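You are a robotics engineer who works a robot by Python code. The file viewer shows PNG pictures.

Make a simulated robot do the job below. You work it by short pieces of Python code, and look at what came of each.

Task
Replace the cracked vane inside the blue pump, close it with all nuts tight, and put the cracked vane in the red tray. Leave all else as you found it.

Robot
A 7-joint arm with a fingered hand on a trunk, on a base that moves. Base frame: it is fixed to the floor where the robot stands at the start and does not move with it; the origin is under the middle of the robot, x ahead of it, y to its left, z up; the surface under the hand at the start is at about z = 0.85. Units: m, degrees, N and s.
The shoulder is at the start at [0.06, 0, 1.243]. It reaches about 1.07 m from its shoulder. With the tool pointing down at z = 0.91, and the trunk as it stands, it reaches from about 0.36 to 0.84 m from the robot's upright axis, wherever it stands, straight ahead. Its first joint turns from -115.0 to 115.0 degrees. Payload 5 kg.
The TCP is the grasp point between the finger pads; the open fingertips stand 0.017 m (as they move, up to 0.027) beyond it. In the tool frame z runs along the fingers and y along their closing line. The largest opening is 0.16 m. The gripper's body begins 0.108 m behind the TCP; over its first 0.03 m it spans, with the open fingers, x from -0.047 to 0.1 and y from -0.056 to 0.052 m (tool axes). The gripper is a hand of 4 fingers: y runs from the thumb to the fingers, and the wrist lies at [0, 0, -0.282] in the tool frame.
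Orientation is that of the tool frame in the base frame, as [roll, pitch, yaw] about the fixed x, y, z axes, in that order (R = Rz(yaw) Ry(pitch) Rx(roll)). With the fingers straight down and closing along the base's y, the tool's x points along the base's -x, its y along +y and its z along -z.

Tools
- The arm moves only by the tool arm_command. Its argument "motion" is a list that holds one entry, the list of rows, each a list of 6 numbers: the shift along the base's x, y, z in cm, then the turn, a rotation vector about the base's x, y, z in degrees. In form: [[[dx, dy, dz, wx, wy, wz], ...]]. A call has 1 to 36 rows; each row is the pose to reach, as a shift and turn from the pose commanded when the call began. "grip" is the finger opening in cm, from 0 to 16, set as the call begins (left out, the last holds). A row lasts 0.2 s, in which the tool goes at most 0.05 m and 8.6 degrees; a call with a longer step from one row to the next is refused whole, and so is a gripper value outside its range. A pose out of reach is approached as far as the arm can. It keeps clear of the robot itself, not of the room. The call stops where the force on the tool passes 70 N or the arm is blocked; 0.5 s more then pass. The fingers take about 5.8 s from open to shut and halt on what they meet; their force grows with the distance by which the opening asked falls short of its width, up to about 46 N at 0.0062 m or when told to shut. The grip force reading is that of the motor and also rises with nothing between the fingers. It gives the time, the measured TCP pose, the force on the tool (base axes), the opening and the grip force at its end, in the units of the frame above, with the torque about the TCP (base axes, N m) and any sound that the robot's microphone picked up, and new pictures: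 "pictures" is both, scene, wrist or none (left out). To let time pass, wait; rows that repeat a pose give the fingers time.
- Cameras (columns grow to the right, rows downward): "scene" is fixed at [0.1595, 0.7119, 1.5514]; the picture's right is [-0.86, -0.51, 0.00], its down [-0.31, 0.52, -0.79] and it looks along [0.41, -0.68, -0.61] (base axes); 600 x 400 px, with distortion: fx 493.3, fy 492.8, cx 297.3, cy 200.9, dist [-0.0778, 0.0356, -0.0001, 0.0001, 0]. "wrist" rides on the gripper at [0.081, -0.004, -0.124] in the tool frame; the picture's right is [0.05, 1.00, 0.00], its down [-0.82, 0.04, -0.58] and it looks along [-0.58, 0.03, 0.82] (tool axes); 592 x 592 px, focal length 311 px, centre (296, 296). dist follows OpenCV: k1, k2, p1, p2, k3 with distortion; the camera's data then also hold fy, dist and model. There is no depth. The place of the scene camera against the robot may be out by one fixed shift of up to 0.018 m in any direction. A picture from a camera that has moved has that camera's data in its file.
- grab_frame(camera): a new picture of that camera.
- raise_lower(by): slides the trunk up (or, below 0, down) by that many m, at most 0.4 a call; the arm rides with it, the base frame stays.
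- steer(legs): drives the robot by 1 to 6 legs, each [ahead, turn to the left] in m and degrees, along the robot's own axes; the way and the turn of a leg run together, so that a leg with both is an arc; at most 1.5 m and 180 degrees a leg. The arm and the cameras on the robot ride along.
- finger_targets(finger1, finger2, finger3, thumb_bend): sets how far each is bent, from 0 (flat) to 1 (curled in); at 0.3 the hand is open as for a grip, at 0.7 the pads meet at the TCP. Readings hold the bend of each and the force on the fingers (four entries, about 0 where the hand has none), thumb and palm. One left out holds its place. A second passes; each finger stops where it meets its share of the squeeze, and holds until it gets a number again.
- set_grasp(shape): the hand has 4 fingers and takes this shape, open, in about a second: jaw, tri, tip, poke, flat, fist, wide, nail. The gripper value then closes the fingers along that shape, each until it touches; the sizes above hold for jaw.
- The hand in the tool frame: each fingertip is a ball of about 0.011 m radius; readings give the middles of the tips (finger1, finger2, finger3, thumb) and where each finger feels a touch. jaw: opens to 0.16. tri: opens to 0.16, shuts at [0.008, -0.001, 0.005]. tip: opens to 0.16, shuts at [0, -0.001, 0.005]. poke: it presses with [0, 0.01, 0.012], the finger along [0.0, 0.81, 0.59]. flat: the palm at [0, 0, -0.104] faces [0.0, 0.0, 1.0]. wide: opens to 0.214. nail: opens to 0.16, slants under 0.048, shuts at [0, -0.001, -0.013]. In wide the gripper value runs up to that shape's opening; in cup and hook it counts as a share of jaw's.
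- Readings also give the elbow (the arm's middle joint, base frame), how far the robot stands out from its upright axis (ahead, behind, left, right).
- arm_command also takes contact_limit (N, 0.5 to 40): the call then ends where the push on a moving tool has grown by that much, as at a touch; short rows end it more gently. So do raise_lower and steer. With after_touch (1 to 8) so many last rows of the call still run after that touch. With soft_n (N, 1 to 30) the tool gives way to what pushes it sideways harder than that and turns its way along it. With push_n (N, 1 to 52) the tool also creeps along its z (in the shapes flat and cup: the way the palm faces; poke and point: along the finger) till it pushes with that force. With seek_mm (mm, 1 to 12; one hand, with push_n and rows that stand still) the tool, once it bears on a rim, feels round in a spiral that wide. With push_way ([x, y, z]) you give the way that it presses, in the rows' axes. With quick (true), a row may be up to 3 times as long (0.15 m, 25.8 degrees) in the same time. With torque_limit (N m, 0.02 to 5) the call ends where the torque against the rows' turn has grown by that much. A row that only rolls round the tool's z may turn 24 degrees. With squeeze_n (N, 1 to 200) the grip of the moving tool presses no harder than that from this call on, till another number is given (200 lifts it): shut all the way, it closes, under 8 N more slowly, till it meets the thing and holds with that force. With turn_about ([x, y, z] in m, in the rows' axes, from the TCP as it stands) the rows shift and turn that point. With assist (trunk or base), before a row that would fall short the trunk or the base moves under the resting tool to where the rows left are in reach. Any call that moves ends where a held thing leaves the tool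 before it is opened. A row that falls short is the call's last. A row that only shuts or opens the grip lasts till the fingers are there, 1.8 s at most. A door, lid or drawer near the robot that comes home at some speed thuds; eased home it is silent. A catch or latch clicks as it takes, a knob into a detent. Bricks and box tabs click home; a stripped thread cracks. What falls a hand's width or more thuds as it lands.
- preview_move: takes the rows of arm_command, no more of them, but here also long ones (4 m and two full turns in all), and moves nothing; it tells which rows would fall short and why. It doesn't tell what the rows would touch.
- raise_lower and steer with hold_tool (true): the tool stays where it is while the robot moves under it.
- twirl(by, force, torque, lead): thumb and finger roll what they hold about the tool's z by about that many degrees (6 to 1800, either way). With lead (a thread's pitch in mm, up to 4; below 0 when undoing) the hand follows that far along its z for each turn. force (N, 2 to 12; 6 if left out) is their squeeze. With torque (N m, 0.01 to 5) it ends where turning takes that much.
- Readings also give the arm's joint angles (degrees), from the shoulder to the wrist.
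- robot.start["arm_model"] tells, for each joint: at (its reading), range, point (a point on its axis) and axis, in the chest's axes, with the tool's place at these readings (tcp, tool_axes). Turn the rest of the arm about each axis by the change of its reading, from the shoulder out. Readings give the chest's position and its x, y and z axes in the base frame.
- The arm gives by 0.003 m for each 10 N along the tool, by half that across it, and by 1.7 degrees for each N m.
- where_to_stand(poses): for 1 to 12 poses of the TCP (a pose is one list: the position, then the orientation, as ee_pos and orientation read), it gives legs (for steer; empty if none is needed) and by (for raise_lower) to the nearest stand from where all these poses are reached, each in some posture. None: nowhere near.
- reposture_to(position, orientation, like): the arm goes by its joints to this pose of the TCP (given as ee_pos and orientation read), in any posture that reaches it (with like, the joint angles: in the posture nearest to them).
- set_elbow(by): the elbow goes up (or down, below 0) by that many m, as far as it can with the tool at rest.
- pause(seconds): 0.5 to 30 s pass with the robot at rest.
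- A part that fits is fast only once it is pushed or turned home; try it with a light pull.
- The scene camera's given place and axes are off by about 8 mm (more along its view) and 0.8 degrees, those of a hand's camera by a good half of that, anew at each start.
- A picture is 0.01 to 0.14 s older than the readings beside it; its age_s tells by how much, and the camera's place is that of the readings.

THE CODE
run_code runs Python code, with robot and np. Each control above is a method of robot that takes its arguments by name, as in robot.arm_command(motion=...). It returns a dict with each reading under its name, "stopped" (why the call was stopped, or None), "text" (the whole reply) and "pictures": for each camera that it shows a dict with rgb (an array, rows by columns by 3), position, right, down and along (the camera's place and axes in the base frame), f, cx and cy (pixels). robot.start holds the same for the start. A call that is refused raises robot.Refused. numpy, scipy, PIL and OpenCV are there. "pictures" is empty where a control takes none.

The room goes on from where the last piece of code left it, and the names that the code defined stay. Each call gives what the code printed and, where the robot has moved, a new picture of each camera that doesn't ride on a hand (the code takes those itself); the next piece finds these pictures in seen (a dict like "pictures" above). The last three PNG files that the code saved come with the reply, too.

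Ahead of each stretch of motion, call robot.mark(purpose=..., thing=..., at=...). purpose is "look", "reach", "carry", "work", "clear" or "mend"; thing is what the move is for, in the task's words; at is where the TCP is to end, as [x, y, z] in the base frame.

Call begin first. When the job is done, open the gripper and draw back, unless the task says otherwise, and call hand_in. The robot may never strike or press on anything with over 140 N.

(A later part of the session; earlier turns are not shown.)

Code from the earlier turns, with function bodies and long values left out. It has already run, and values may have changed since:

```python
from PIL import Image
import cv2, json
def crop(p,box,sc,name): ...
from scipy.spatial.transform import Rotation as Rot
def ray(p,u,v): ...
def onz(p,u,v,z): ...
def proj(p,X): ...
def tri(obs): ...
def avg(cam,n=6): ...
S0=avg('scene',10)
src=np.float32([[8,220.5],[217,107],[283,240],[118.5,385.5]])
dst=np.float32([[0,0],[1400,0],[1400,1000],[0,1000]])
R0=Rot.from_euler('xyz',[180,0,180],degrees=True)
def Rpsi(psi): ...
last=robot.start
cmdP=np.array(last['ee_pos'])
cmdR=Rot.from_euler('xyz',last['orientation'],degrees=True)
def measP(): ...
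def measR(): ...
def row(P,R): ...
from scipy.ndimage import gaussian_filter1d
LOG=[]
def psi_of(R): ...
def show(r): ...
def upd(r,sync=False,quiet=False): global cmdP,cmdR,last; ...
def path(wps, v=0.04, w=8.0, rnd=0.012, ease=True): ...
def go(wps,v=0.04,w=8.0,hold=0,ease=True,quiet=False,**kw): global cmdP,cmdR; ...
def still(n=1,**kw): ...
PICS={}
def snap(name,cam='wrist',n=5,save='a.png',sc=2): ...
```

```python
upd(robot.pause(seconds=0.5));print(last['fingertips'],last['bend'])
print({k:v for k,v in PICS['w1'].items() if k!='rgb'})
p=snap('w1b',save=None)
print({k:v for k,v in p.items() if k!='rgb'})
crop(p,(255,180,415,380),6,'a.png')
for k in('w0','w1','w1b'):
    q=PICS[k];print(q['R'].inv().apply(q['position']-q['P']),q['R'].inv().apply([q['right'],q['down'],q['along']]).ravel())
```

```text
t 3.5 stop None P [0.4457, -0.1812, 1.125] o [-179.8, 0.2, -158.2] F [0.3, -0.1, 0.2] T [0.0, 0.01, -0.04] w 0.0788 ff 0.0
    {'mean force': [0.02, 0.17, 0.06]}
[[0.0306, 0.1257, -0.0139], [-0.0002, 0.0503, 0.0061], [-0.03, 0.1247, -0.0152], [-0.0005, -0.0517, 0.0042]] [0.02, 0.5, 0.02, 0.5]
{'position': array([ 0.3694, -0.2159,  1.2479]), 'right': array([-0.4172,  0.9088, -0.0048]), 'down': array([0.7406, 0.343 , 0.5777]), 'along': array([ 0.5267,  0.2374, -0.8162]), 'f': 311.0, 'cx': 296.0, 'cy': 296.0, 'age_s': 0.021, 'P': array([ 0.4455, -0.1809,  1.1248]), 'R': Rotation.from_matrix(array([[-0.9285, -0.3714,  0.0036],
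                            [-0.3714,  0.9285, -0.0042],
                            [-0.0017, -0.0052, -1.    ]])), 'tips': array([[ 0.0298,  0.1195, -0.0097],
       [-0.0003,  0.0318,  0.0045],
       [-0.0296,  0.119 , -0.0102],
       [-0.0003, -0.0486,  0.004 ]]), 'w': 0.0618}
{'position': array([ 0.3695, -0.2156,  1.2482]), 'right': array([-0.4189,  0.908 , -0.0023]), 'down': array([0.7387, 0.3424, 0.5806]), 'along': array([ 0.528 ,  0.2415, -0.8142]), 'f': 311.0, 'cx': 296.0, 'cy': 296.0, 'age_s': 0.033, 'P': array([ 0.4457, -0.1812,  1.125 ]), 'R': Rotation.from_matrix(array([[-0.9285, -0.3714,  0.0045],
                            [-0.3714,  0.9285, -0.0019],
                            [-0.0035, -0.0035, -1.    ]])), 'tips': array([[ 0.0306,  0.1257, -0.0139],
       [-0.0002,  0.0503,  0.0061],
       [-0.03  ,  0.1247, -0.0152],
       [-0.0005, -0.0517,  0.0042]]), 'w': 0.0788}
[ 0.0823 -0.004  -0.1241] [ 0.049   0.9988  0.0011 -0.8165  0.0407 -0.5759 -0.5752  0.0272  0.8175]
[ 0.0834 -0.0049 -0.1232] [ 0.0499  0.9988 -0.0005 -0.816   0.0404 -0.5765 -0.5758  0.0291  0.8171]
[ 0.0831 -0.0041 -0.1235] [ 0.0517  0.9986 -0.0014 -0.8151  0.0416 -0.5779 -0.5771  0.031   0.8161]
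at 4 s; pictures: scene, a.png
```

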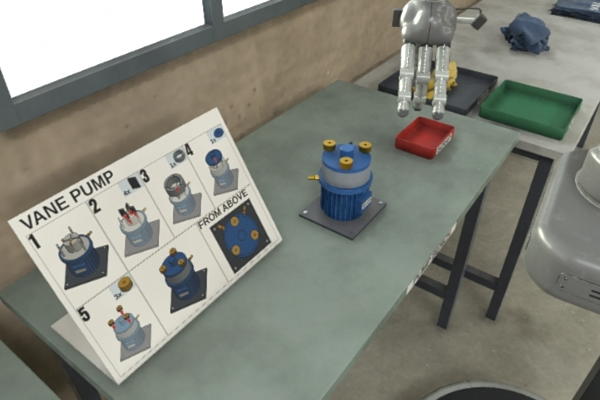

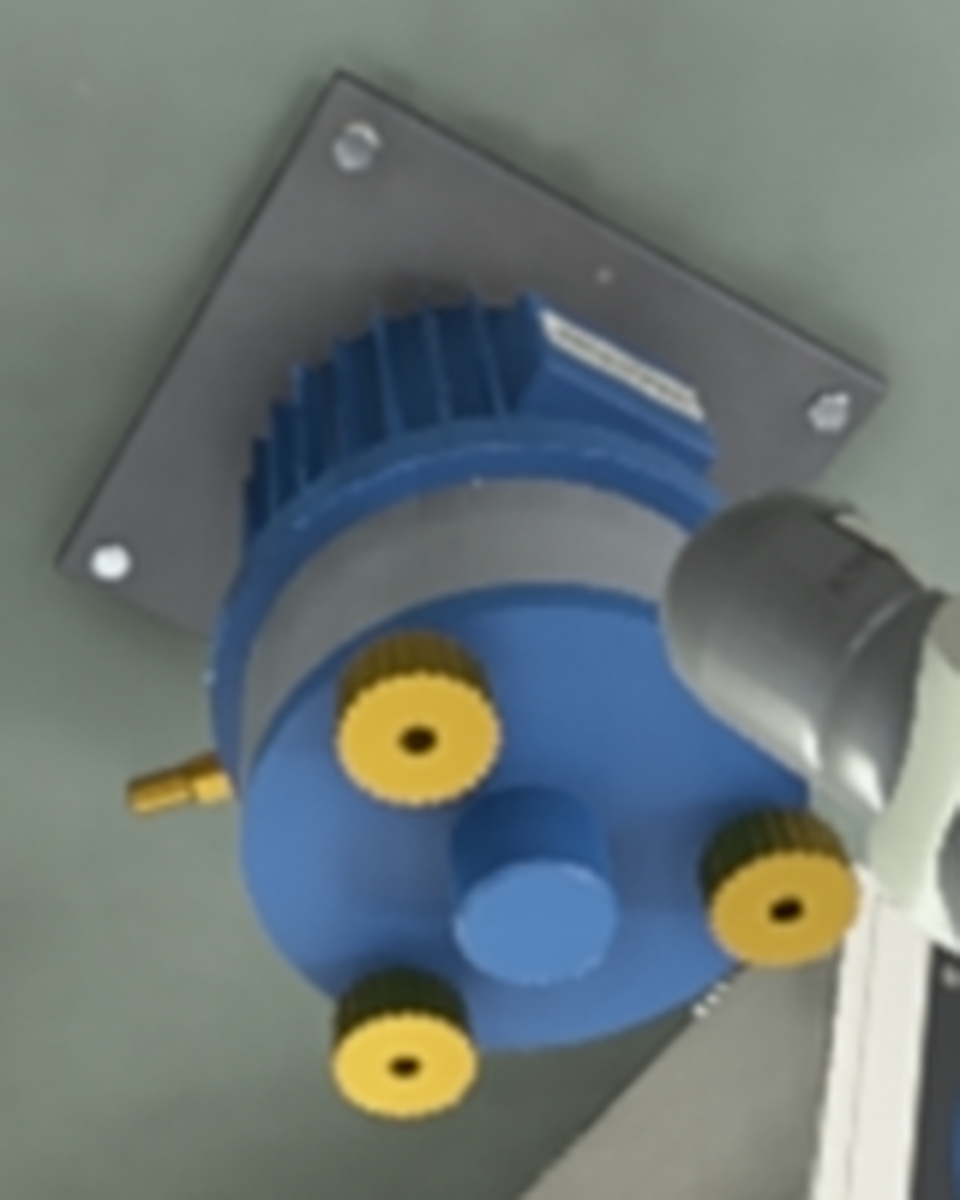

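```python
def c2p(box,sc,x,y): return (box[0]+(x+0.5)/sc-0.5,box[1]+(y+0.5)/sc-0.5)
def hole(p,u,v,r=5):
    g=p['rgb'][...,0].astype(float)
    for it in range(3):
        yy,xx=np.mgrid[0:g.shape[0],0:g.shape[1]];m=(xx-u)**2+(yy-v)**2<r*r
        hi=np.percentile(g[m],80);w=np.clip(hi-g[m]-15,0,None);u=(w*xx[m]).sum()/w.sum();v=(w*yy[m]).sum()/w.sum()
    return u,v
p=PICS['w1b'];b=(255,180)
OBS={}
OBS['w1b']={n:hole(p,*c2p(b,6,*xy)) for n,xy in dict(C=(418,739),A=(404,1066),B=(786,909)).items()}
OBS['w1b'].update({n:c2p(b,6,*xy) for n,xy in dict(b1=(355,149),b2=(110,563),b3=(829,412),K=(535,922)).items()})
print(OBS)
for z in(0.99,1.0,1.01): print(z,{n:onz(p,*OBS['w1b'][n],z)[:2] for n in 'ABCK'})
print({n:onz(p,*OBS['w1b'][n],0.858)[:2] for n in('b1','b2','b3')})
sb=(295,125);OBS['s0']={n:c2p(sb,10,*xy) for n,xy in dict(A=(345,177),C=(704,196),B=(514,356),K=(520,230),b1=(857,772),b3=(560,1080),b4=(102,868)).items()}
for n in('A','B','C','K','b1','b3'): print(n,tri([(p,*OBS['w1b'][n]),(S0,*OBS['s0'][n])]))
```

```text
{'w1b': {'C': (np.float64(324.2400716845878), np.float64(302.89290322580644)), 'A': (np.float64(322.01490947816825), np.float64(357.35463258785944)), 'B': (np.float64(385.60891904992724), np.float64(331.2341250605913)), 'b1': (313.75, 204.41666666666666), 'b2': (272.9166666666667, 273.4166666666667), 'b3': (392.75, 248.25), 'K': (343.75, 333.25)}}
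0.99 {'A': array([ 0.6051, -0.0736]), 'B': array([ 0.5387, -0.0288]), 'C': array([ 0.5326, -0.1088]), 'K': array([ 0.5609, -0.0694])}
1.0 {'A': array([ 0.596 , -0.0791]), 'B': array([ 0.5322, -0.036 ]), 'C': array([ 0.5263, -0.1129]), 'K': array([ 0.5535, -0.075 ])}
1.01 {'A': array([ 0.5869, -0.0846]), 'B': array([ 0.5256, -0.0433]), 'C': array([ 0.52  , -0.1171]), 'K': array([ 0.546 , -0.0807])}
{'b1': array([ 0.483 , -0.1394]), 'b2': array([ 0.5999, -0.1476]), 'b3': array([ 0.4922, -0.0121])}
A (array([ 0.5675, -0.0924,  1.0201]), [np.float64(0.0075089330492114185), np.float64(0.0075089330492114975)])
B (array([ 0.5099, -0.0521,  1.0173]), [np.float64(0.009109404742642936), np.float64(0.00910940474264279)])
C (array([ 0.5018, -0.1236,  1.0206]), [np.float64(0.00971413559230812), np.float64(0.009714135592307807)])
K (array([ 0.5268, -0.0899,  1.0216]), [np.float64(0.00857142966228279), np.float64(0.008571429662282781)])
b1 (array([ 0.465 , -0.1436,  0.8693]), [np.float64(0.014174842666055405), np.float64(0.01417484266605544)])
b3 (array([ 0.477 , -0.0187,  0.8646]), [np.float64(0.012558360459414566), np.float64(0.012558360459414605)])
at 4 s; pictures: none, as the robot has not moved
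```

```python
robot.mark(purpose='reach',thing='near right nut of the blue pump',at=[0.521,-0.116,1.008])
go([((0.518,-0.123,1.06),54)],grip=4.5)
print(cmdP,measP()-cmdP,last['fingertips'])
p=snap('w2',save='a.png');snap('s2','scene',save=None);crop(p,(200,140,400,380),5,'b.png')
```

```text
t 5.2 stop None P [0.5199, -0.1198, 1.0606] o [-179.9, 0.0, -126.0] F [0.2, 0.2, 0.7] T [-0.03, -0.03, 0.03] w 0.045 ff 0.1
    {"joints allow a turn about the tool's z of": [360.0, -30.0]}
[ 0.518 -0.123  1.06 ] [0.0019 0.0032 0.0006] [[0.0306, 0.1257, -0.0139], [0.0007, 0.0328, 0.0058], [-0.0299, 0.1224, -0.0123], [-0.0003, -0.0351, 0.0043]]
at 5 s; pictures: scene, a.png, b.png
```

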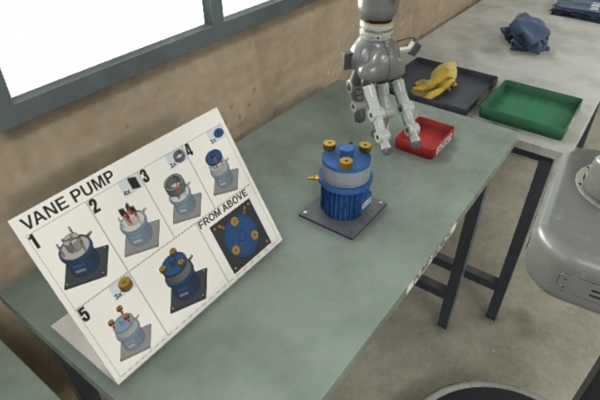

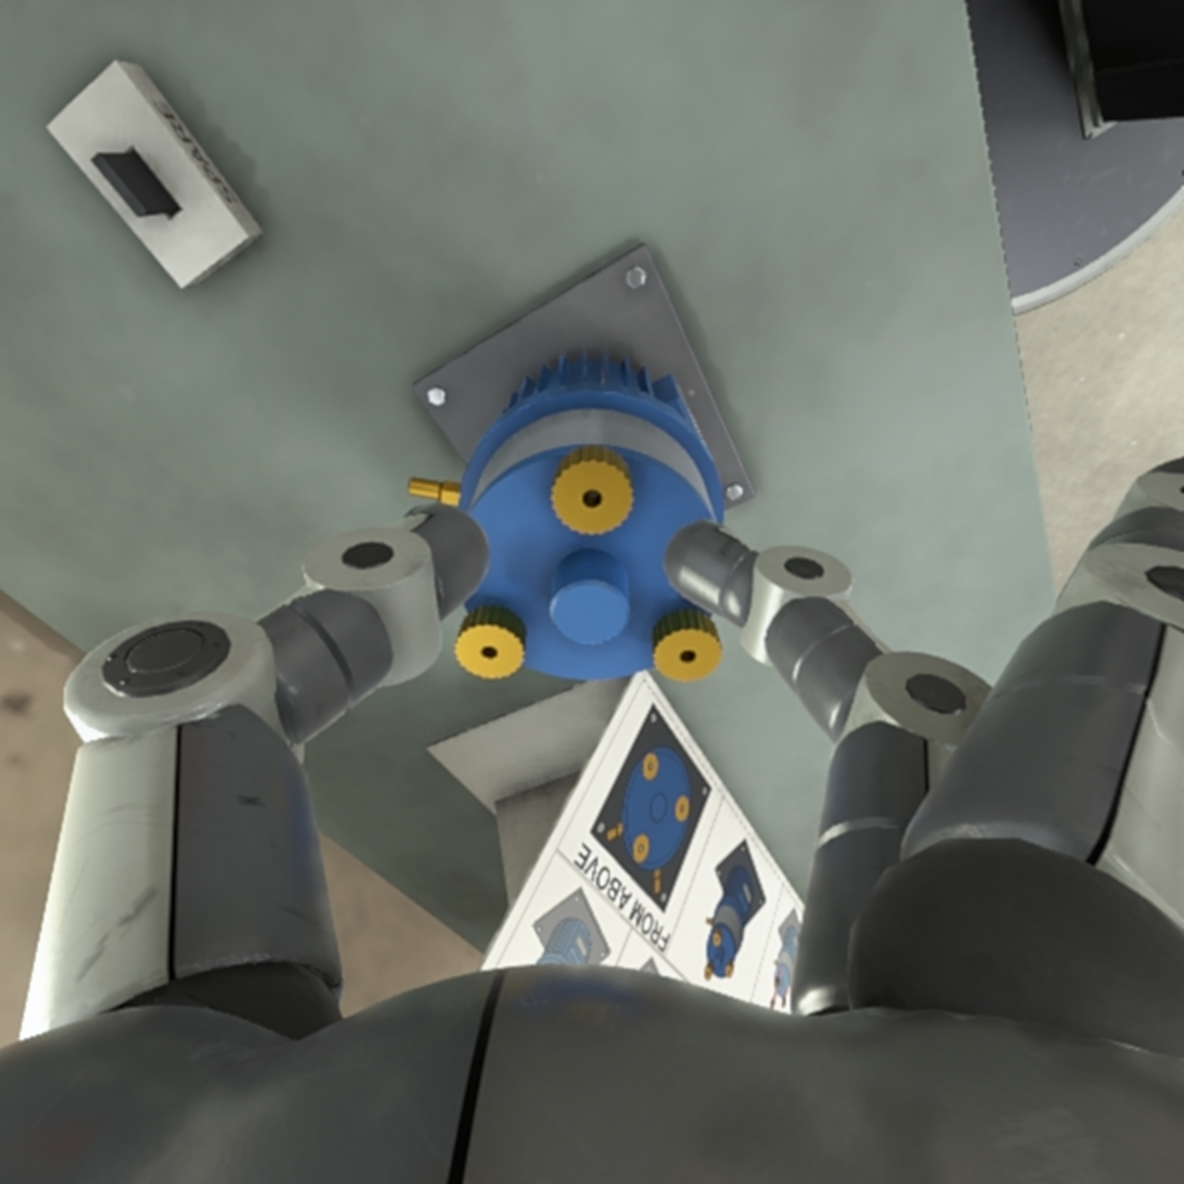

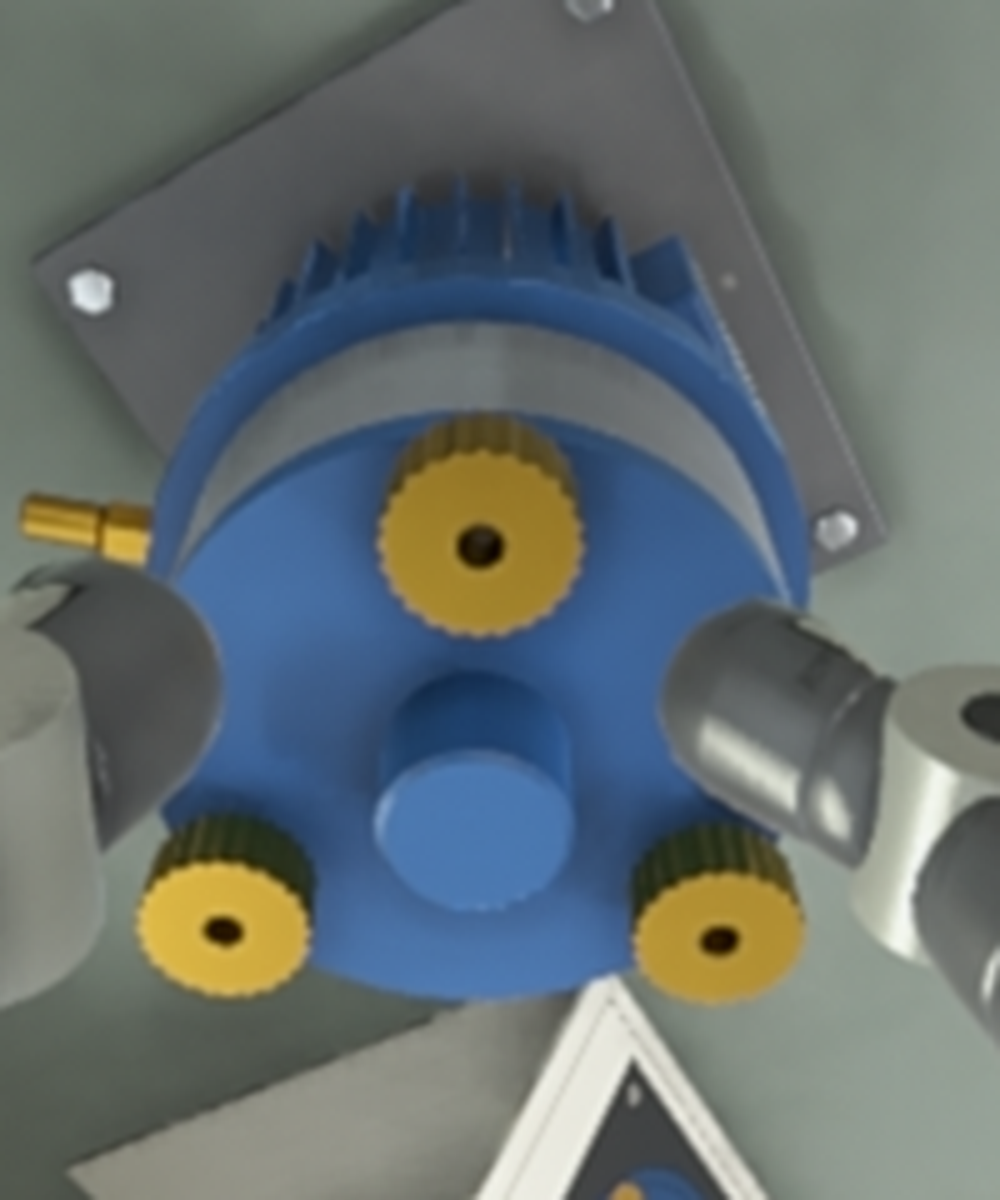

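```python
from scipy.optimize import least_squares
from scipy.ndimage import map_coordinates
from PIL import ImageDraw
p=PICS['w2'];b=(200,140)
OBS['w2']={n:hole(p,*c2p(b,5,*xy),r=7) for n,xy in dict(C=(481,545),A=(224,931),B=(719,941)).items()}
OBS['w2'].update({n:c2p(b,5,*xy) for n,xy in dict(b1=(589,-3),b2=(91,292),b3=(836,530)).items()})
for n in('A','B','C','b1','b2','b3'): print(n,tri([(PICS[k],*OBS[k][n]) for k in('w1b','w2')]))
def sphere_sil(p,c,r,n=72):
    o=np.array(p['position']);d=c-o;L=np.linalg.norm(d);d=d/L;a=np.cross(p['down'],d);a/=np.linalg.norm(a);b=np.cross(d,a)
    t=np.linspace(0,2*np.pi,n,endpoint=False);rr=r*np.sqrt(1-(r/L)**2)
    return c-d*r*r/L+rr*(np.outer(np.cos(t),a)+np.outer(np.sin(t),b))
def overlay(p,box,sc,curves,name=None,pts=[]):
    im=Image.fromarray(p['rgb']).crop(box);im=im.resize((int(im.width*sc),int(im.height*sc)),Image.LANCZOS);d=ImageDraw.Draw(im)
    cols=['red','lime','cyan','magenta','yellow','white','orange']
    for i,c in enumerate(curves):
        uv=proj(p,c) if np.shape(np.atleast_2d(c))[1]==3 else np.atleast_2d(c)
        for u,v in uv:
            x=(u-box[0]+.5)*sc-.5;y=(v-box[1]+.5)*sc-.5;d.ellipse((x-1.5,y-1.5,x+1.5,y+1.5),fill=cols[i%7])
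    if name: im.save(name)
    return im
ims=[]
for k in('w0','w1b','w2'):
    q=PICS[k];T=q['P']+q['R'].apply(q['tips'])
    ims.append(overlay(q,(40,195,560,325),3,[sphere_sil(q,T[1],0.0105),sphere_sil(q,T[3],0.0125),sphere_sil(q,T[0],0.0105)]))
Image.fromarray(np.vstack(ims)).save('a.png')
crop(PICS['w2'],(10,15,150,155),8,'b.png')
q=PICS['s2'];T=q['P']+q['R'].apply(q['tips']);overlay(q,(310,80,440,190),9,[sphere_sil(q,t,0.011,24) for t in T],'c.png');
```

```text
A (array([ 0.5864, -0.0849,  1.0104]), [np.float64(7.963470289563787e-05), np.float64(7.96347028957228e-05)])
B (array([ 0.5274, -0.0413,  1.0072]), [np.float64(5.5220878807260114e-05), np.float64(5.522087880731766e-05)])
C (array([ 0.5221, -0.1154,  1.0068]), [np.float64(0.00029923298062856394), np.float64(0.00029923298062863425)])
b1 (array([ 0.4838, -0.1381,  0.8551]), [np.float64(0.0006681987270347167), np.float64(0.0006681987270346827)])
b2 (array([ 0.5997, -0.1471,  0.858 ]), [np.float64(0.0005139161468065735), np.float64(0.0005139161468065639)])
b3 (array([ 0.4924, -0.0118,  0.8574]), [np.float64(3.156665685886968e-05), np.float64(3.156665685883005e-05)])
at 5 s; pictures: a.png, b.png, c.png
```

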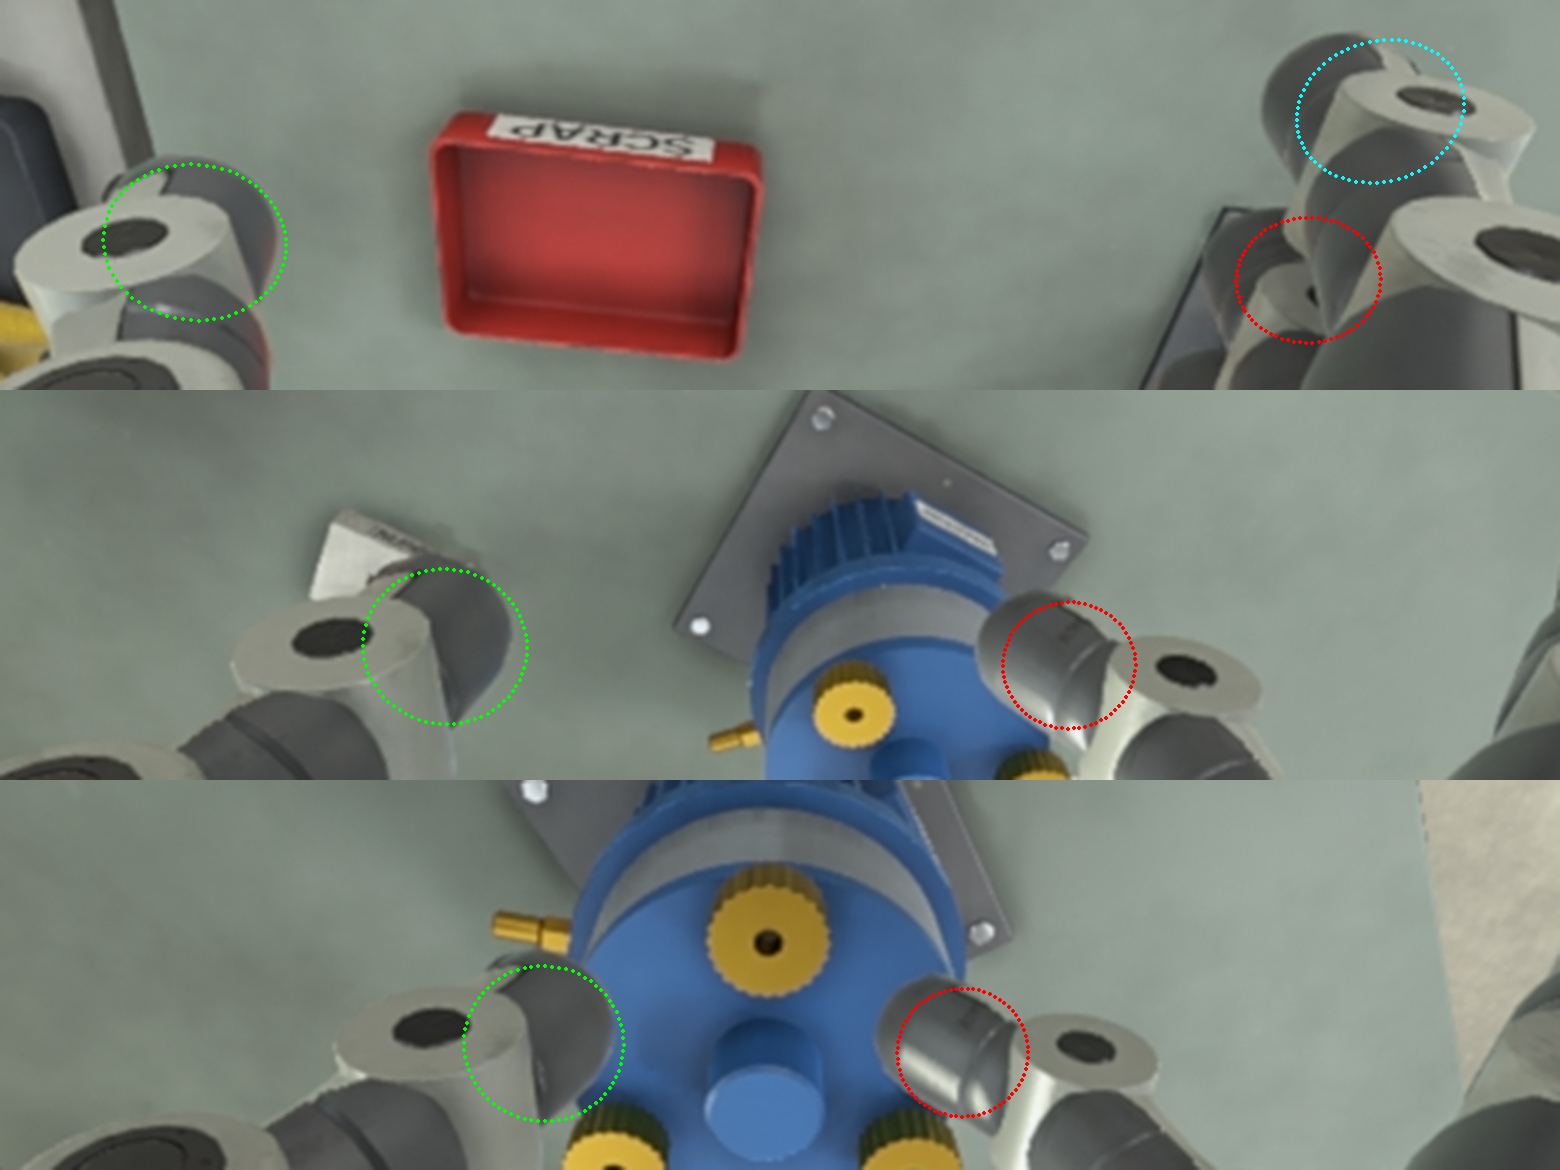

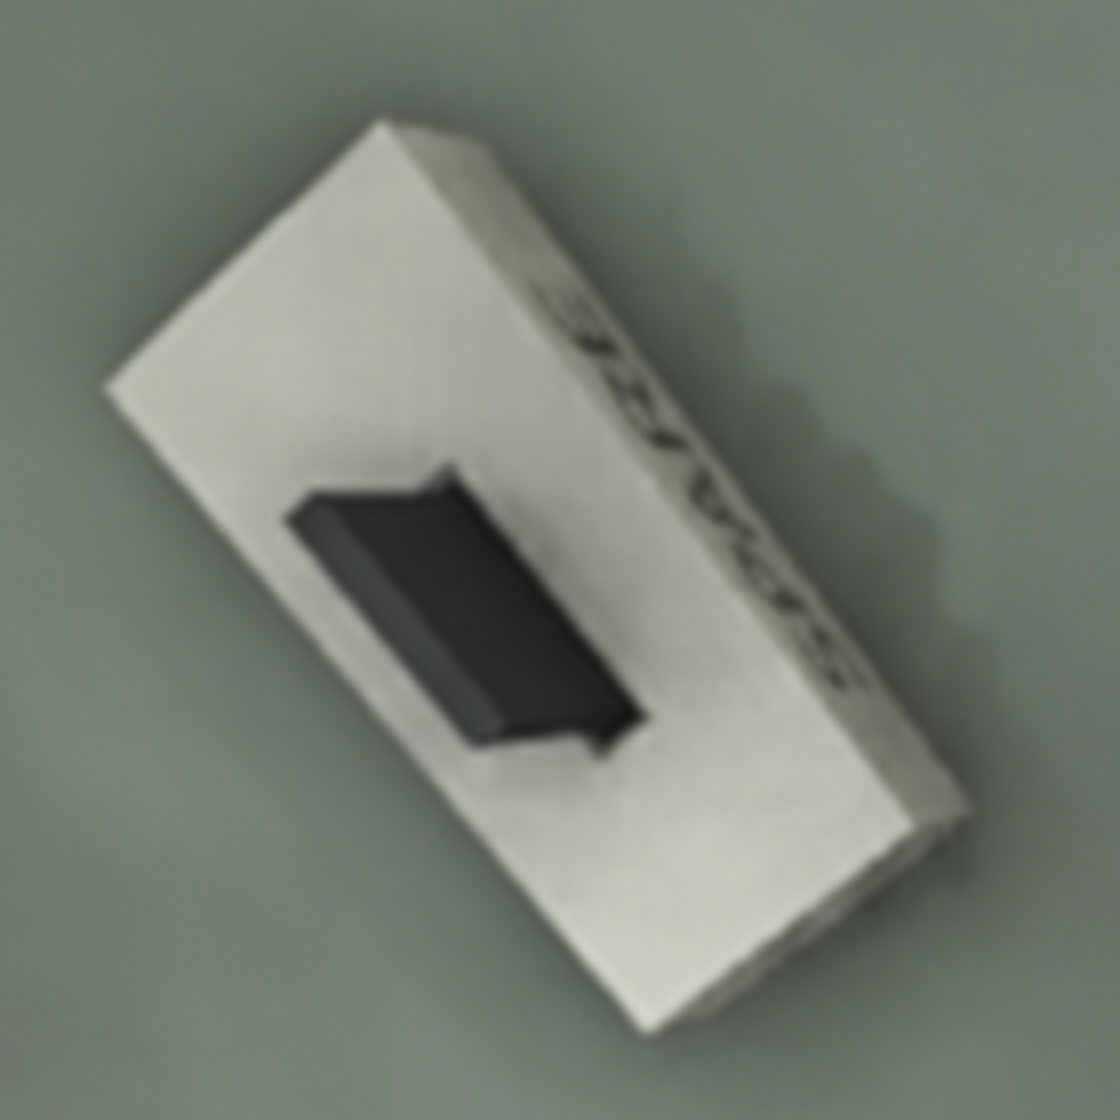

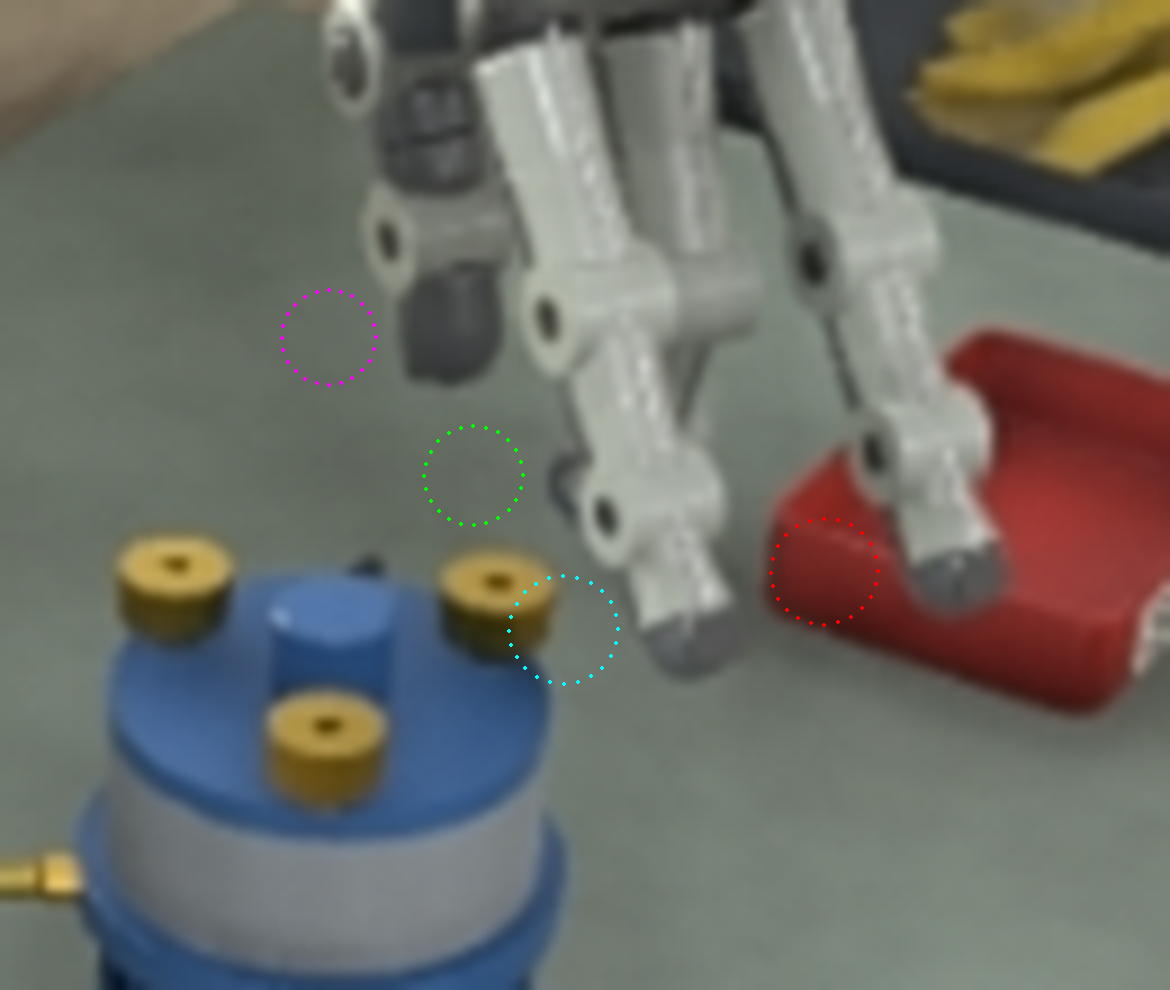

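```python
for k in('w0','w1','w1b','w2'):
    q=PICS[k];print(k,q['R'].inv().apply(q['position']-q['P']),q['R'].inv().apply([q['right'],q['down'],q['along']]).ravel(), q['position']-q['P']-q['R'].apply([0.081,-0.004,-0.124]))
def edge_search(p,uv,nrm,L=3.0,step=0.25,sig=0.5):
    img=cv2.GaussianBlur(p['rgb'].astype(np.float32),(0,0),sig);s=np.arange(-L,L+1e-6,step);out=[];st=[]
    for (u,v),n in zip(uv,nrm):
        pr=np.stack([map_coordinates(img[...,c],[v+s*n[1],u+s*n[0]],order=1,mode='nearest') for c in range(3)],1)
        g=np.linalg.norm(gaussian_filter1d(pr,2.0,axis=0,order=1,mode='nearest'),axis=1)/step;i=int(np.argmax(g));d=0
        if 0<i<len(s)-1:
            den=g[i-1]-2*g[i]+g[i+1];d=0.5*(g[i-1]-g[i+1])/den if den else 0
        t=s[i]+d*step;out.append((u+t*n[0],v+t*n[1]));st.append(g[i])
    return np.array(out),np.array(st)
def normals(uv):
    t=np.roll(uv,-1,0)-np.roll(uv,1,0);t/=np.linalg.norm(t,axis=1)[:,None];return np.stack([t[:,1],-t[:,0]],1)
TIPS=[];ims=[]
for k,lst in dict(w0=[(3,0.0125,(-3,-3),(-75,15)),(0,0.0105,(-11.5,-2),(150,265))],w1b=[(3,0.0125,(-5,-3),(-55,30)),(1,0.0105,(-8,-3.5),(135,250))],w2=[(3,0.0125,(-4,-3),(-65,30)),(1,0.0105,(-6.5,-4.5),(135,250))]).items():
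    q=PICS[k];T=q['P']+q['R'].apply(q['tips']);cs=[]
    for i,r,sh,(a0,a1) in lst:
        uv=proj(q,sphere_sil(q,T[i],r))+sh;n=normals(uv);c=uv.mean(0);ang=np.degrees(np.arctan2(*(uv-c).T[::-1]));m=((ang-a0)%360)<=(a1-a0)
        e,st=edge_search(q,uv[m],n[m],2.5);TIPS.append((k,i,e));cs.append(e)
    ims.append(overlay(q,(40,195,560,325),3,cs))
Image.fromarray(np.vstack(ims)).save('a.png')
crop(PICS['w1b'],(0,0,200,290),5,'b.png');crop(PICS['w0'],(170,220,470,370),5,'c.png')
```

```text
w0 [ 0.0823 -0.004  -0.1241] [ 0.049   0.9988  0.0011 -0.8165  0.0407 -0.5759 -0.5752  0.0272  0.8175] [-0.0013  0.      0.0001]
w1 [ 0.0834 -0.0049 -0.1232] [ 0.0499  0.9988 -0.0005 -0.816   0.0404 -0.5765 -0.5758  0.0291  0.8171] [-0.0019 -0.0017 -0.0008]
w1b [ 0.0831 -0.0041 -0.1235] [ 0.0517  0.9986 -0.0014 -0.8151  0.0416 -0.5779 -0.5771  0.031   0.8161] [-0.0019 -0.0008 -0.0005]
w2 [ 0.0832 -0.0032 -0.1225] [ 0.0535  0.9986  0.0014 -0.8155  0.0444 -0.5771 -0.5764  0.0297  0.8166] [-0.002  -0.0013 -0.0015]
at 5 s; pictures: a.png, b.png, c.png
```

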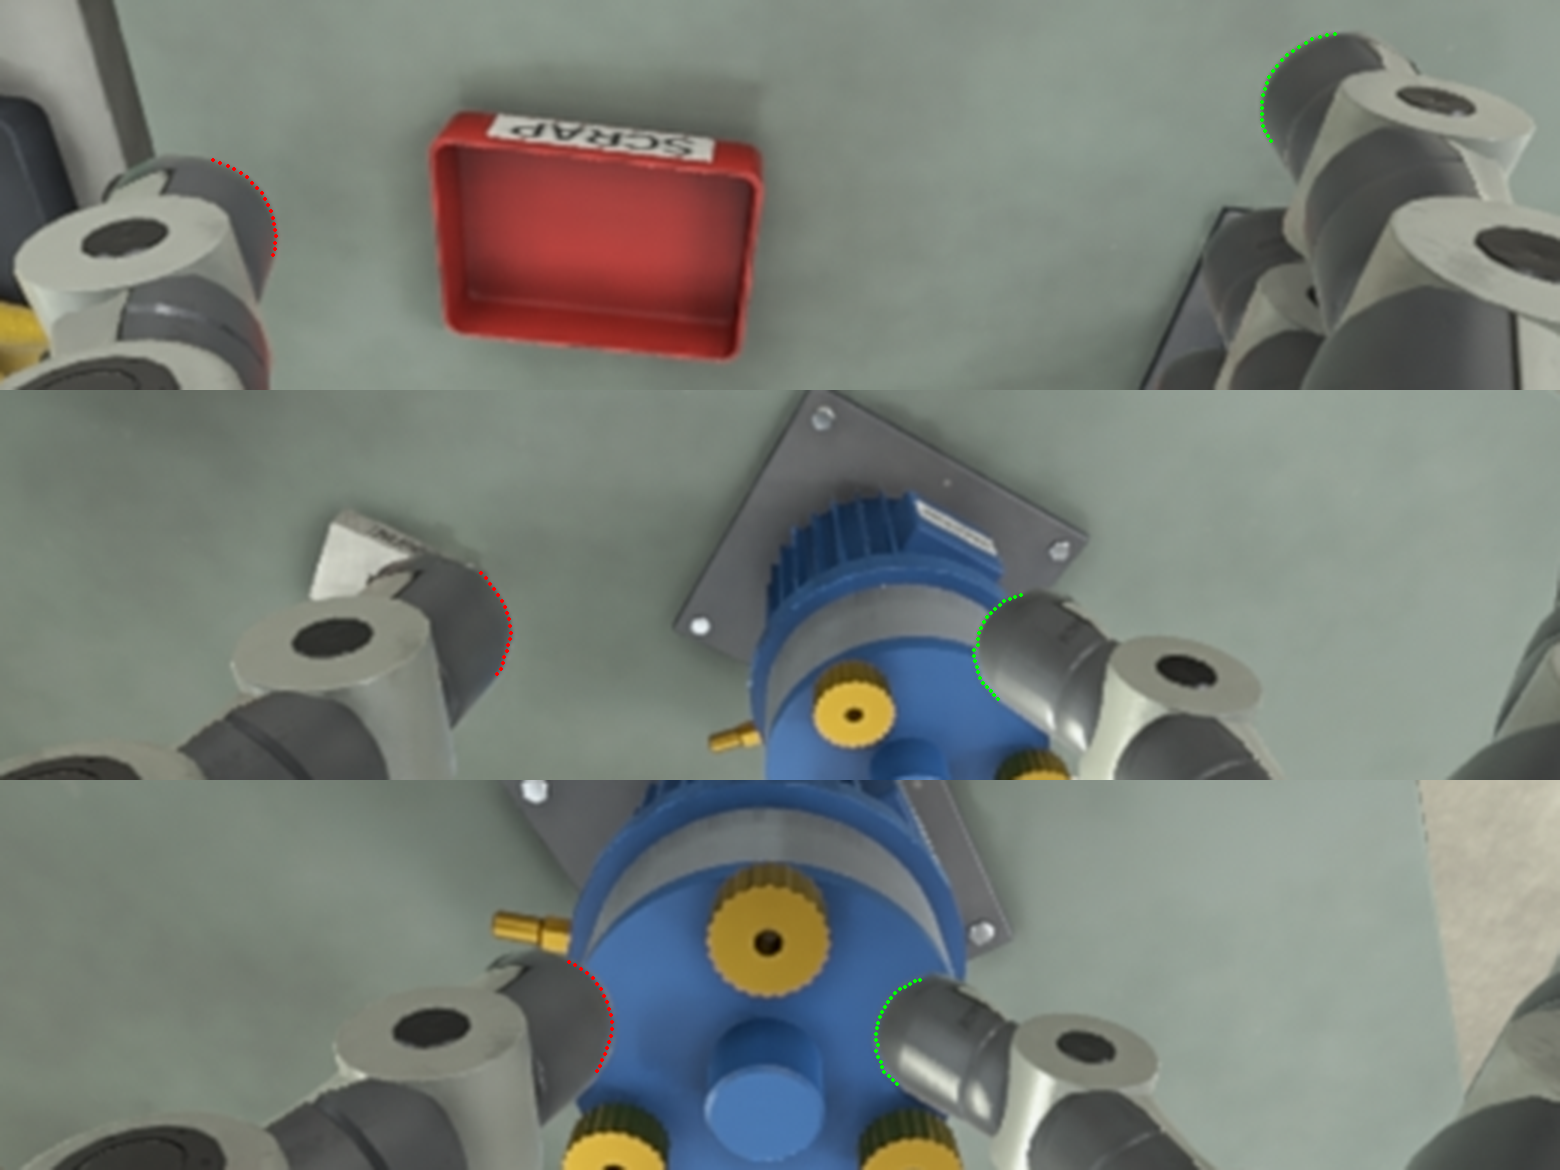

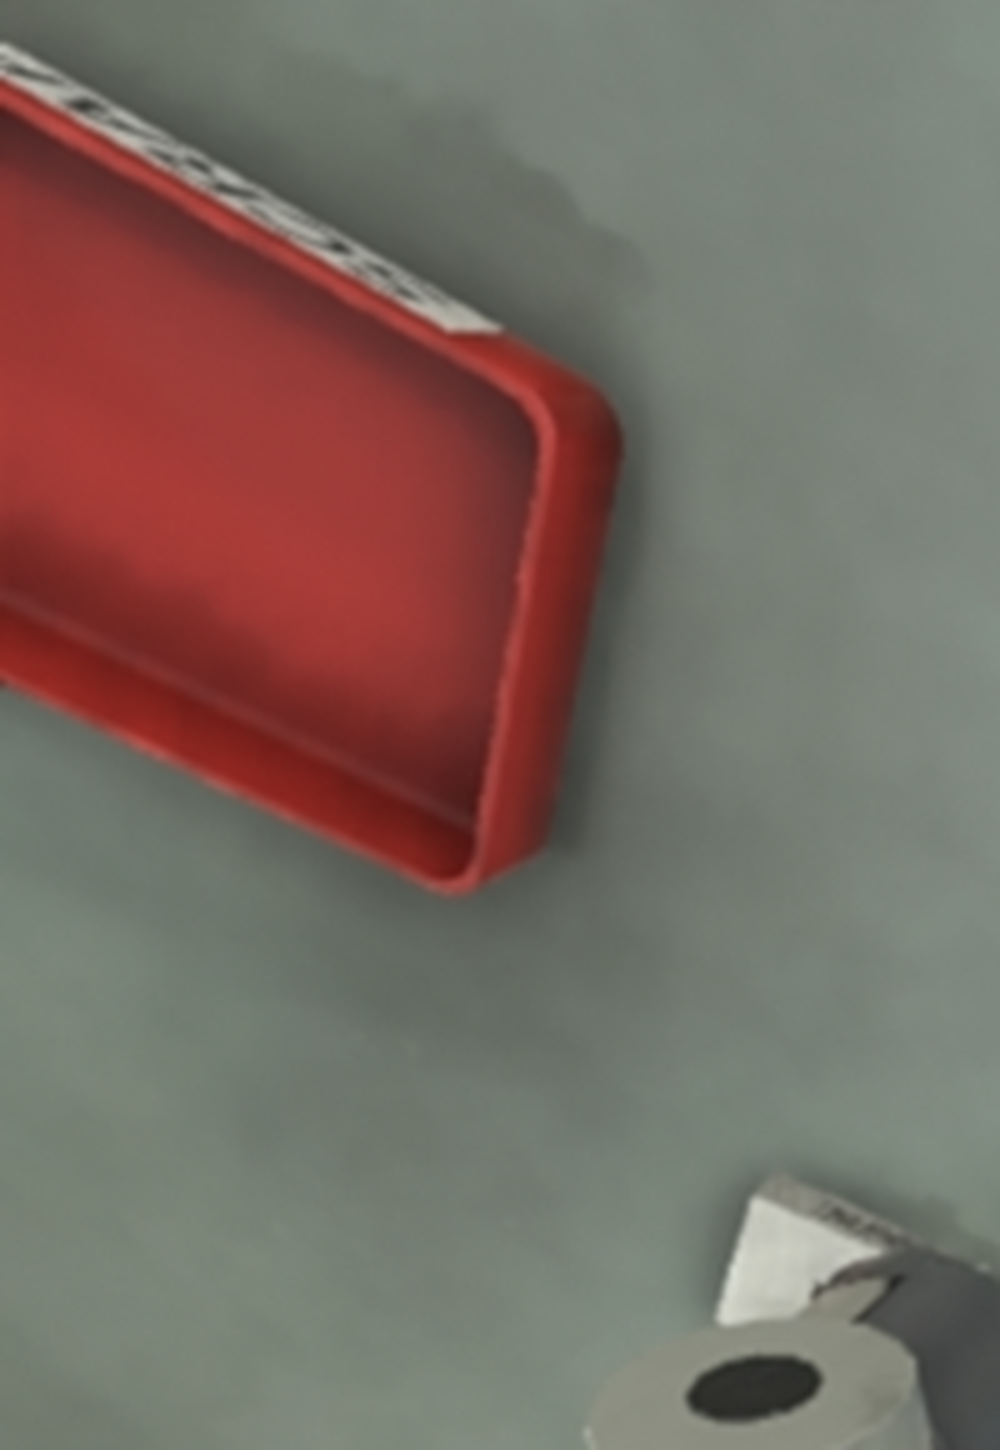

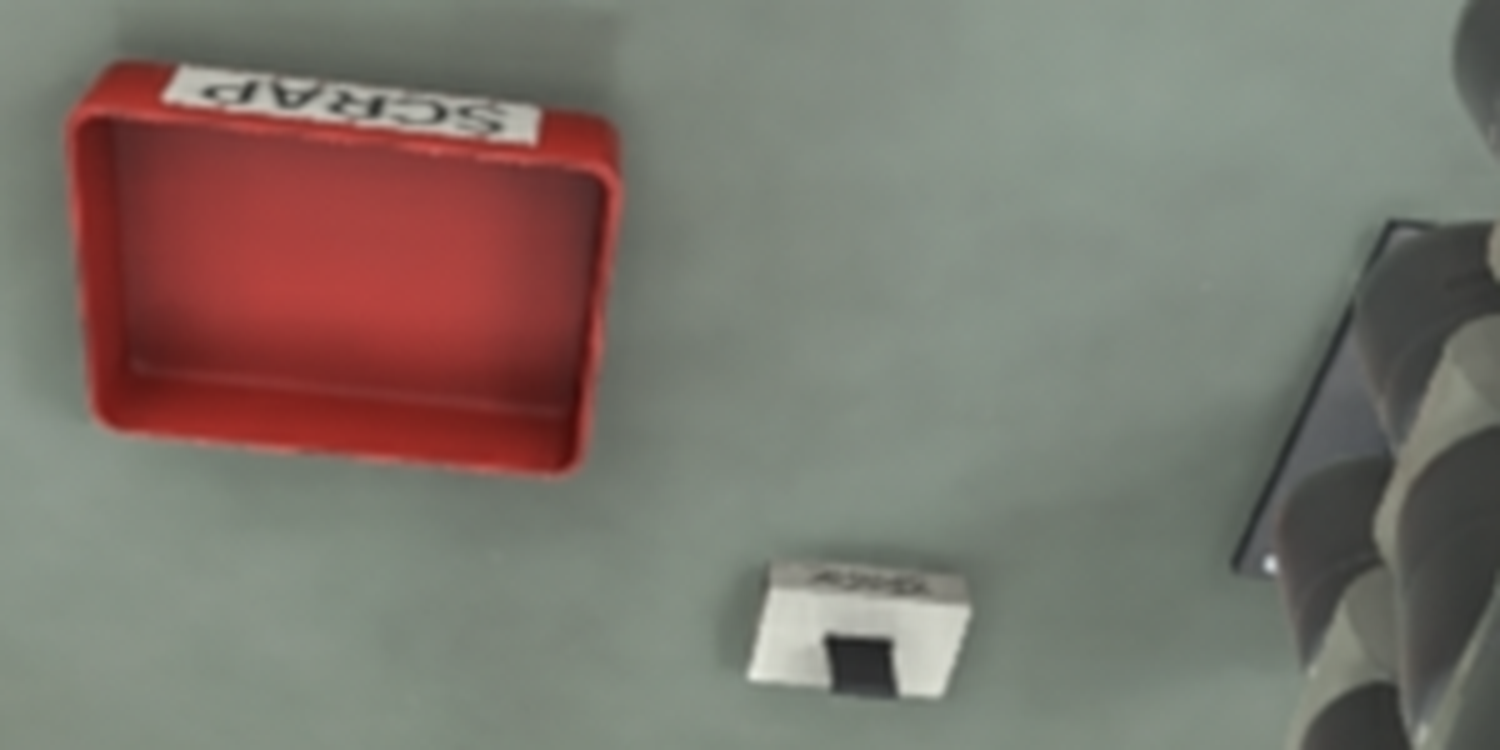

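```python
def camR(p): 
    return Rot.from_matrix(np.stack([p['right'],p['down'],p['along']],1))
Mnom=Rot.concatenate([PICS[k]['R'].inv()*camR(PICS[k]) for k in('w0','w1','w1b','w2')]).mean();tnom=np.array([0.081,-0.004,-0.124]);cbias=np.array([-0.0018,-0.001,-0.0007])
def toolpose(p):
    R=Rot.concatenate([p['R'],camR(p)*Mnom.inv()]).mean()
    P=0.5*(p['P']+(p['position']-cbias-R.apply(tnom)));return P,R
OBS['w0']={n:c2p((305,320),14,*xy) for n,xy in dict(h1=(268,246),h2=(832,298),h3=(748,552),h4=(199,503)).items()}
OBS['w0'].update({n:c2p((170,220),5,*xy) for n,xy in dict(L1=(536,145),L2=(542,106),b2=(1272,564)).items()})
OBS['w1b'].update({n:c2p((0,0),5,*xy) for n,xy in dict(L1=(447,332),L2=(505,329),h1=(753,1195)).items()})
OBS['w2'].update({n:c2p((10,15),8,*xy) for n,xy in dict(h1=(384,119),h2=(918,825),h3=(648,1037),h4=(103,388)).items()})
OBS['w1b'].pop('K',None)
def mkcam(p,P,R,x):
    Rc=R*Mnom*Rot.from_rotvec(x[3:6]);M=Rc.as_matrix();q=dict(p);q.update(position=P+R.apply(tnom+x[:3]),right=M[:,0],down=M[:,1],along=M[:,2],cx=295.5,cy=295.5,P=P,R=R);return q
def BA(keys,usetips=True,tipsig=0.0007):
    names=sorted({n for k in keys for n in OBS[k] if sum(n in OBS[j] for j in keys)>1})
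    X0=np.array([tri([(PICS[k],*OBS[k][n]) for k in keys if n in OBS[k]])[0] for n in names]);tp={k:toolpose(PICS[k]) for k in keys}
    tips=[t for t in TIPS if t[0] in keys] if usetips else []
    nk=len(keys);nn=len(names)
    def unpack(x): return x[:6],x[6:8],x[8:8+6*nk].reshape(nk,6),dict(zip(names,x[8+6*nk:8+6*nk+3*nn].reshape(-1,3))),x[8+6*nk+3*nn:].reshape(-1,3)
    def cams(x):
        c,rad,dp,X,dt=unpack(x);return {k:mkcam(PICS[k],tp[k][0]+dp[i,:3],Rot.from_rotvec(dp[i,3:])*tp[k][1],c) for i,k in enumerate(keys)}
    def f(x):
        c,rad,dp,X,dt=unpack(x);C=cams(x);r=[c[:3]/0.004,c[3:]/0.008,(rad-[0.011,0.012])/0.0005,(dp[:,:3]/0.0003).ravel(),(dp[:,3:]/0.0013).ravel(),dt.ravel()/tipsig]
        for k in keys:
            ns=[n for n in OBS[k] if n in X]
            r.append(((proj(C[k],np.array([X[n] for n in ns]))-[OBS[k][n] for n in ns])/np.array([0.15 if n in 'ABC' else 0.35 for n in ns])[:,None]).ravel())
        for j,(k,i,e) in enumerate(tips):
            q=C[k];T=q['P']+q['R'].apply(q['tips'][i]+dt[j])-q['position']
            d=np.outer((e[:,0]-q['cx'])/q['f'],q['right'])+np.outer((e[:,1]-q['cy'])/q['f'],q['down'])+q['along'];d/=np.linalg.norm(d,axis=1)[:,None]
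            r.append((np.linalg.norm(np.cross(d,T),axis=1)-rad[int(i==3)])/0.0006)
        A,B,Cc=X['A'],X['B'],X['C'];n=np.linalg.norm
        r.append(np.array([A[2]-B[2],A[2]-Cc[2],X['b1'][2]-X['b2'][2],X['b1'][2]-X['b3'][2],X['h1'][2]-X['h2'][2],X['h1'][2]-X['h3'][2],X['h1'][2]-X['h4'][2],n(X['b1']-X['b2'])-n(X['b1']-X['b3'])])/0.0001)
        r.append(np.array([n(A-B)-n(A-Cc),n(A-B)-n(B-Cc),*((A+B+Cc)/3-(X['b2']+X['b3'])/2)[:2]])/0.0003)
        return np.concatenate(r)
    x0=np.concatenate([np.zeros(6),[0.011,0.012],np.zeros(6*nk),X0.ravel(),np.zeros(3*len(tips))])
    s=least_squares(f,x0,x_scale=1e-3);c,rad,dp,X,dt=unpack(s.x);sd=np.sqrt(np.diag(np.linalg.inv(s.jac.T@s.jac)))
    print('cost',2*s.cost,'dof',len(s.fun)-len(x0),'cam',c[:3]*1e3,np.degrees(c[3:]),'sd',sd[:3]*1e3,np.degrees(sd[3:6]),'rad',rad);sX=unpack(sd)[3]
    for n_ in names: print(n_,X[n_],sX[n_]*1e3)
    print(dp*1e3);print(dt*1e3)
    return c,X,cams(s.x)
BA(['w0','w1b','w2'],False);CAL,XP,CAMS=BA(['w0','w1b','w2'])
```

```text
cost 291.17481200776376 dof 28 cam [ 2.4616  4.1348 -0.0768] [ 0.475  -0.4299  0.4351] sd [1.4891 1.5805 3.9998] [0.1507 0.1843 0.2148] rad [0.011 0.012]
A [ 0.5877 -0.0823  1.0049] [1.968  1.5652 4.1956]
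B [ 0.5262 -0.0395  1.0049] [1.5552 1.3101 4.1953]
C [ 0.52   -0.1141  1.0049] [1.5183 1.4039 4.1966]
L1 [ 0.4414 -0.4011  0.8737] [2.1756 2.0444 4.4384]
L2 [ 0.4399 -0.4007  0.8527] [2.1976 2.0593 4.5164]
b1 [ 0.4785 -0.1351  0.8517] [1.4475 1.3705 4.4592]
b2 [ 0.6012 -0.1471  0.8516] [1.9829 1.7954 4.4585]
b3 [ 0.4898 -0.0119  0.8518] [1.4546 1.2575 4.4601]
h1 [ 0.6117 -0.3207  0.8597] [2.2357 2.3037 4.3071]
h2 [ 0.6174 -0.2506  0.8597] [2.1359 2.1412 4.3078]
h3 [ 0.6621 -0.254   0.8597] [2.3426 2.3188 4.3079]
h4 [ 0.6562 -0.3244  0.8597] [2.4225 2.4734 4.3076]
[[ 0.1014 -0.0043  0.07    0.1984 -0.7727  0.0593]
 [-0.1465  0.0207 -0.0138 -0.7683  1.156  -0.3782]
 [ 0.0451 -0.0164 -0.0562  0.3115 -0.2556  0.0007]]
[]
cost 302.35475660681504 dof 156 cam [ 1.4972  4.2001 -4.4764] [ 0.4431 -0.2962  0.2235] sd [0.5938 0.5535 0.8719] [0.1222 0.1221 0.1384] rad [0.0105 0.0123]
A [ 0.5878 -0.081   1.0096] [0.9427 0.8315 1.2167]
B [ 0.5262 -0.0385  1.0096] [0.6788 0.8773 1.2168]
C [ 0.5203 -0.1131  1.0096] [0.6707 0.6083 1.217 ]
L1 [ 0.4431 -0.4003  0.8778] [1.1992 0.8533 1.7465]
L2 [ 0.4416 -0.3999  0.8568] [1.2332 0.883  1.8575]
b1 [ 0.4789 -0.1342  0.8565] [0.7214 0.6159 1.732 ]
b2 [ 0.6016 -0.1457  0.8564] [1.0438 0.818  1.7308]
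b3 [ 0.4897 -0.0111  0.8566] [0.6904 0.9117 1.734 ]
h1 [ 0.613  -0.3191  0.8643] [1.2527 0.9796 1.5332]
h2 [ 0.6183 -0.249   0.8643] [1.1843 0.8871 1.5351]
h3 [ 0.6631 -0.2522  0.8643] [1.3409 0.986  1.5358]
h4 [ 0.6574 -0.3227  0.8643] [1.4042 1.0838 1.5347]
[[ 0.1576 -0.0228  0.1032  0.1692 -1.1377 -0.0157]
 [-0.2491  0.0416 -0.073  -0.6511  1.5455 -0.4562]
 [ 0.0915 -0.0188 -0.0302  0.2383 -0.2021 -0.0407]]
[[ 0.3982  0.2877  0.3724]
 [ 0.1455  0.2783 -0.0945]
 [ 0.3725 -0.2586  0.1419]
 [-0.265  -0.3237 -0.0256]
 [ 0.0921  0.1908  0.1086]
 [-0.6805 -0.1763 -0.3686]]
at 5 s; pictures: none, as the robot has not moved
```

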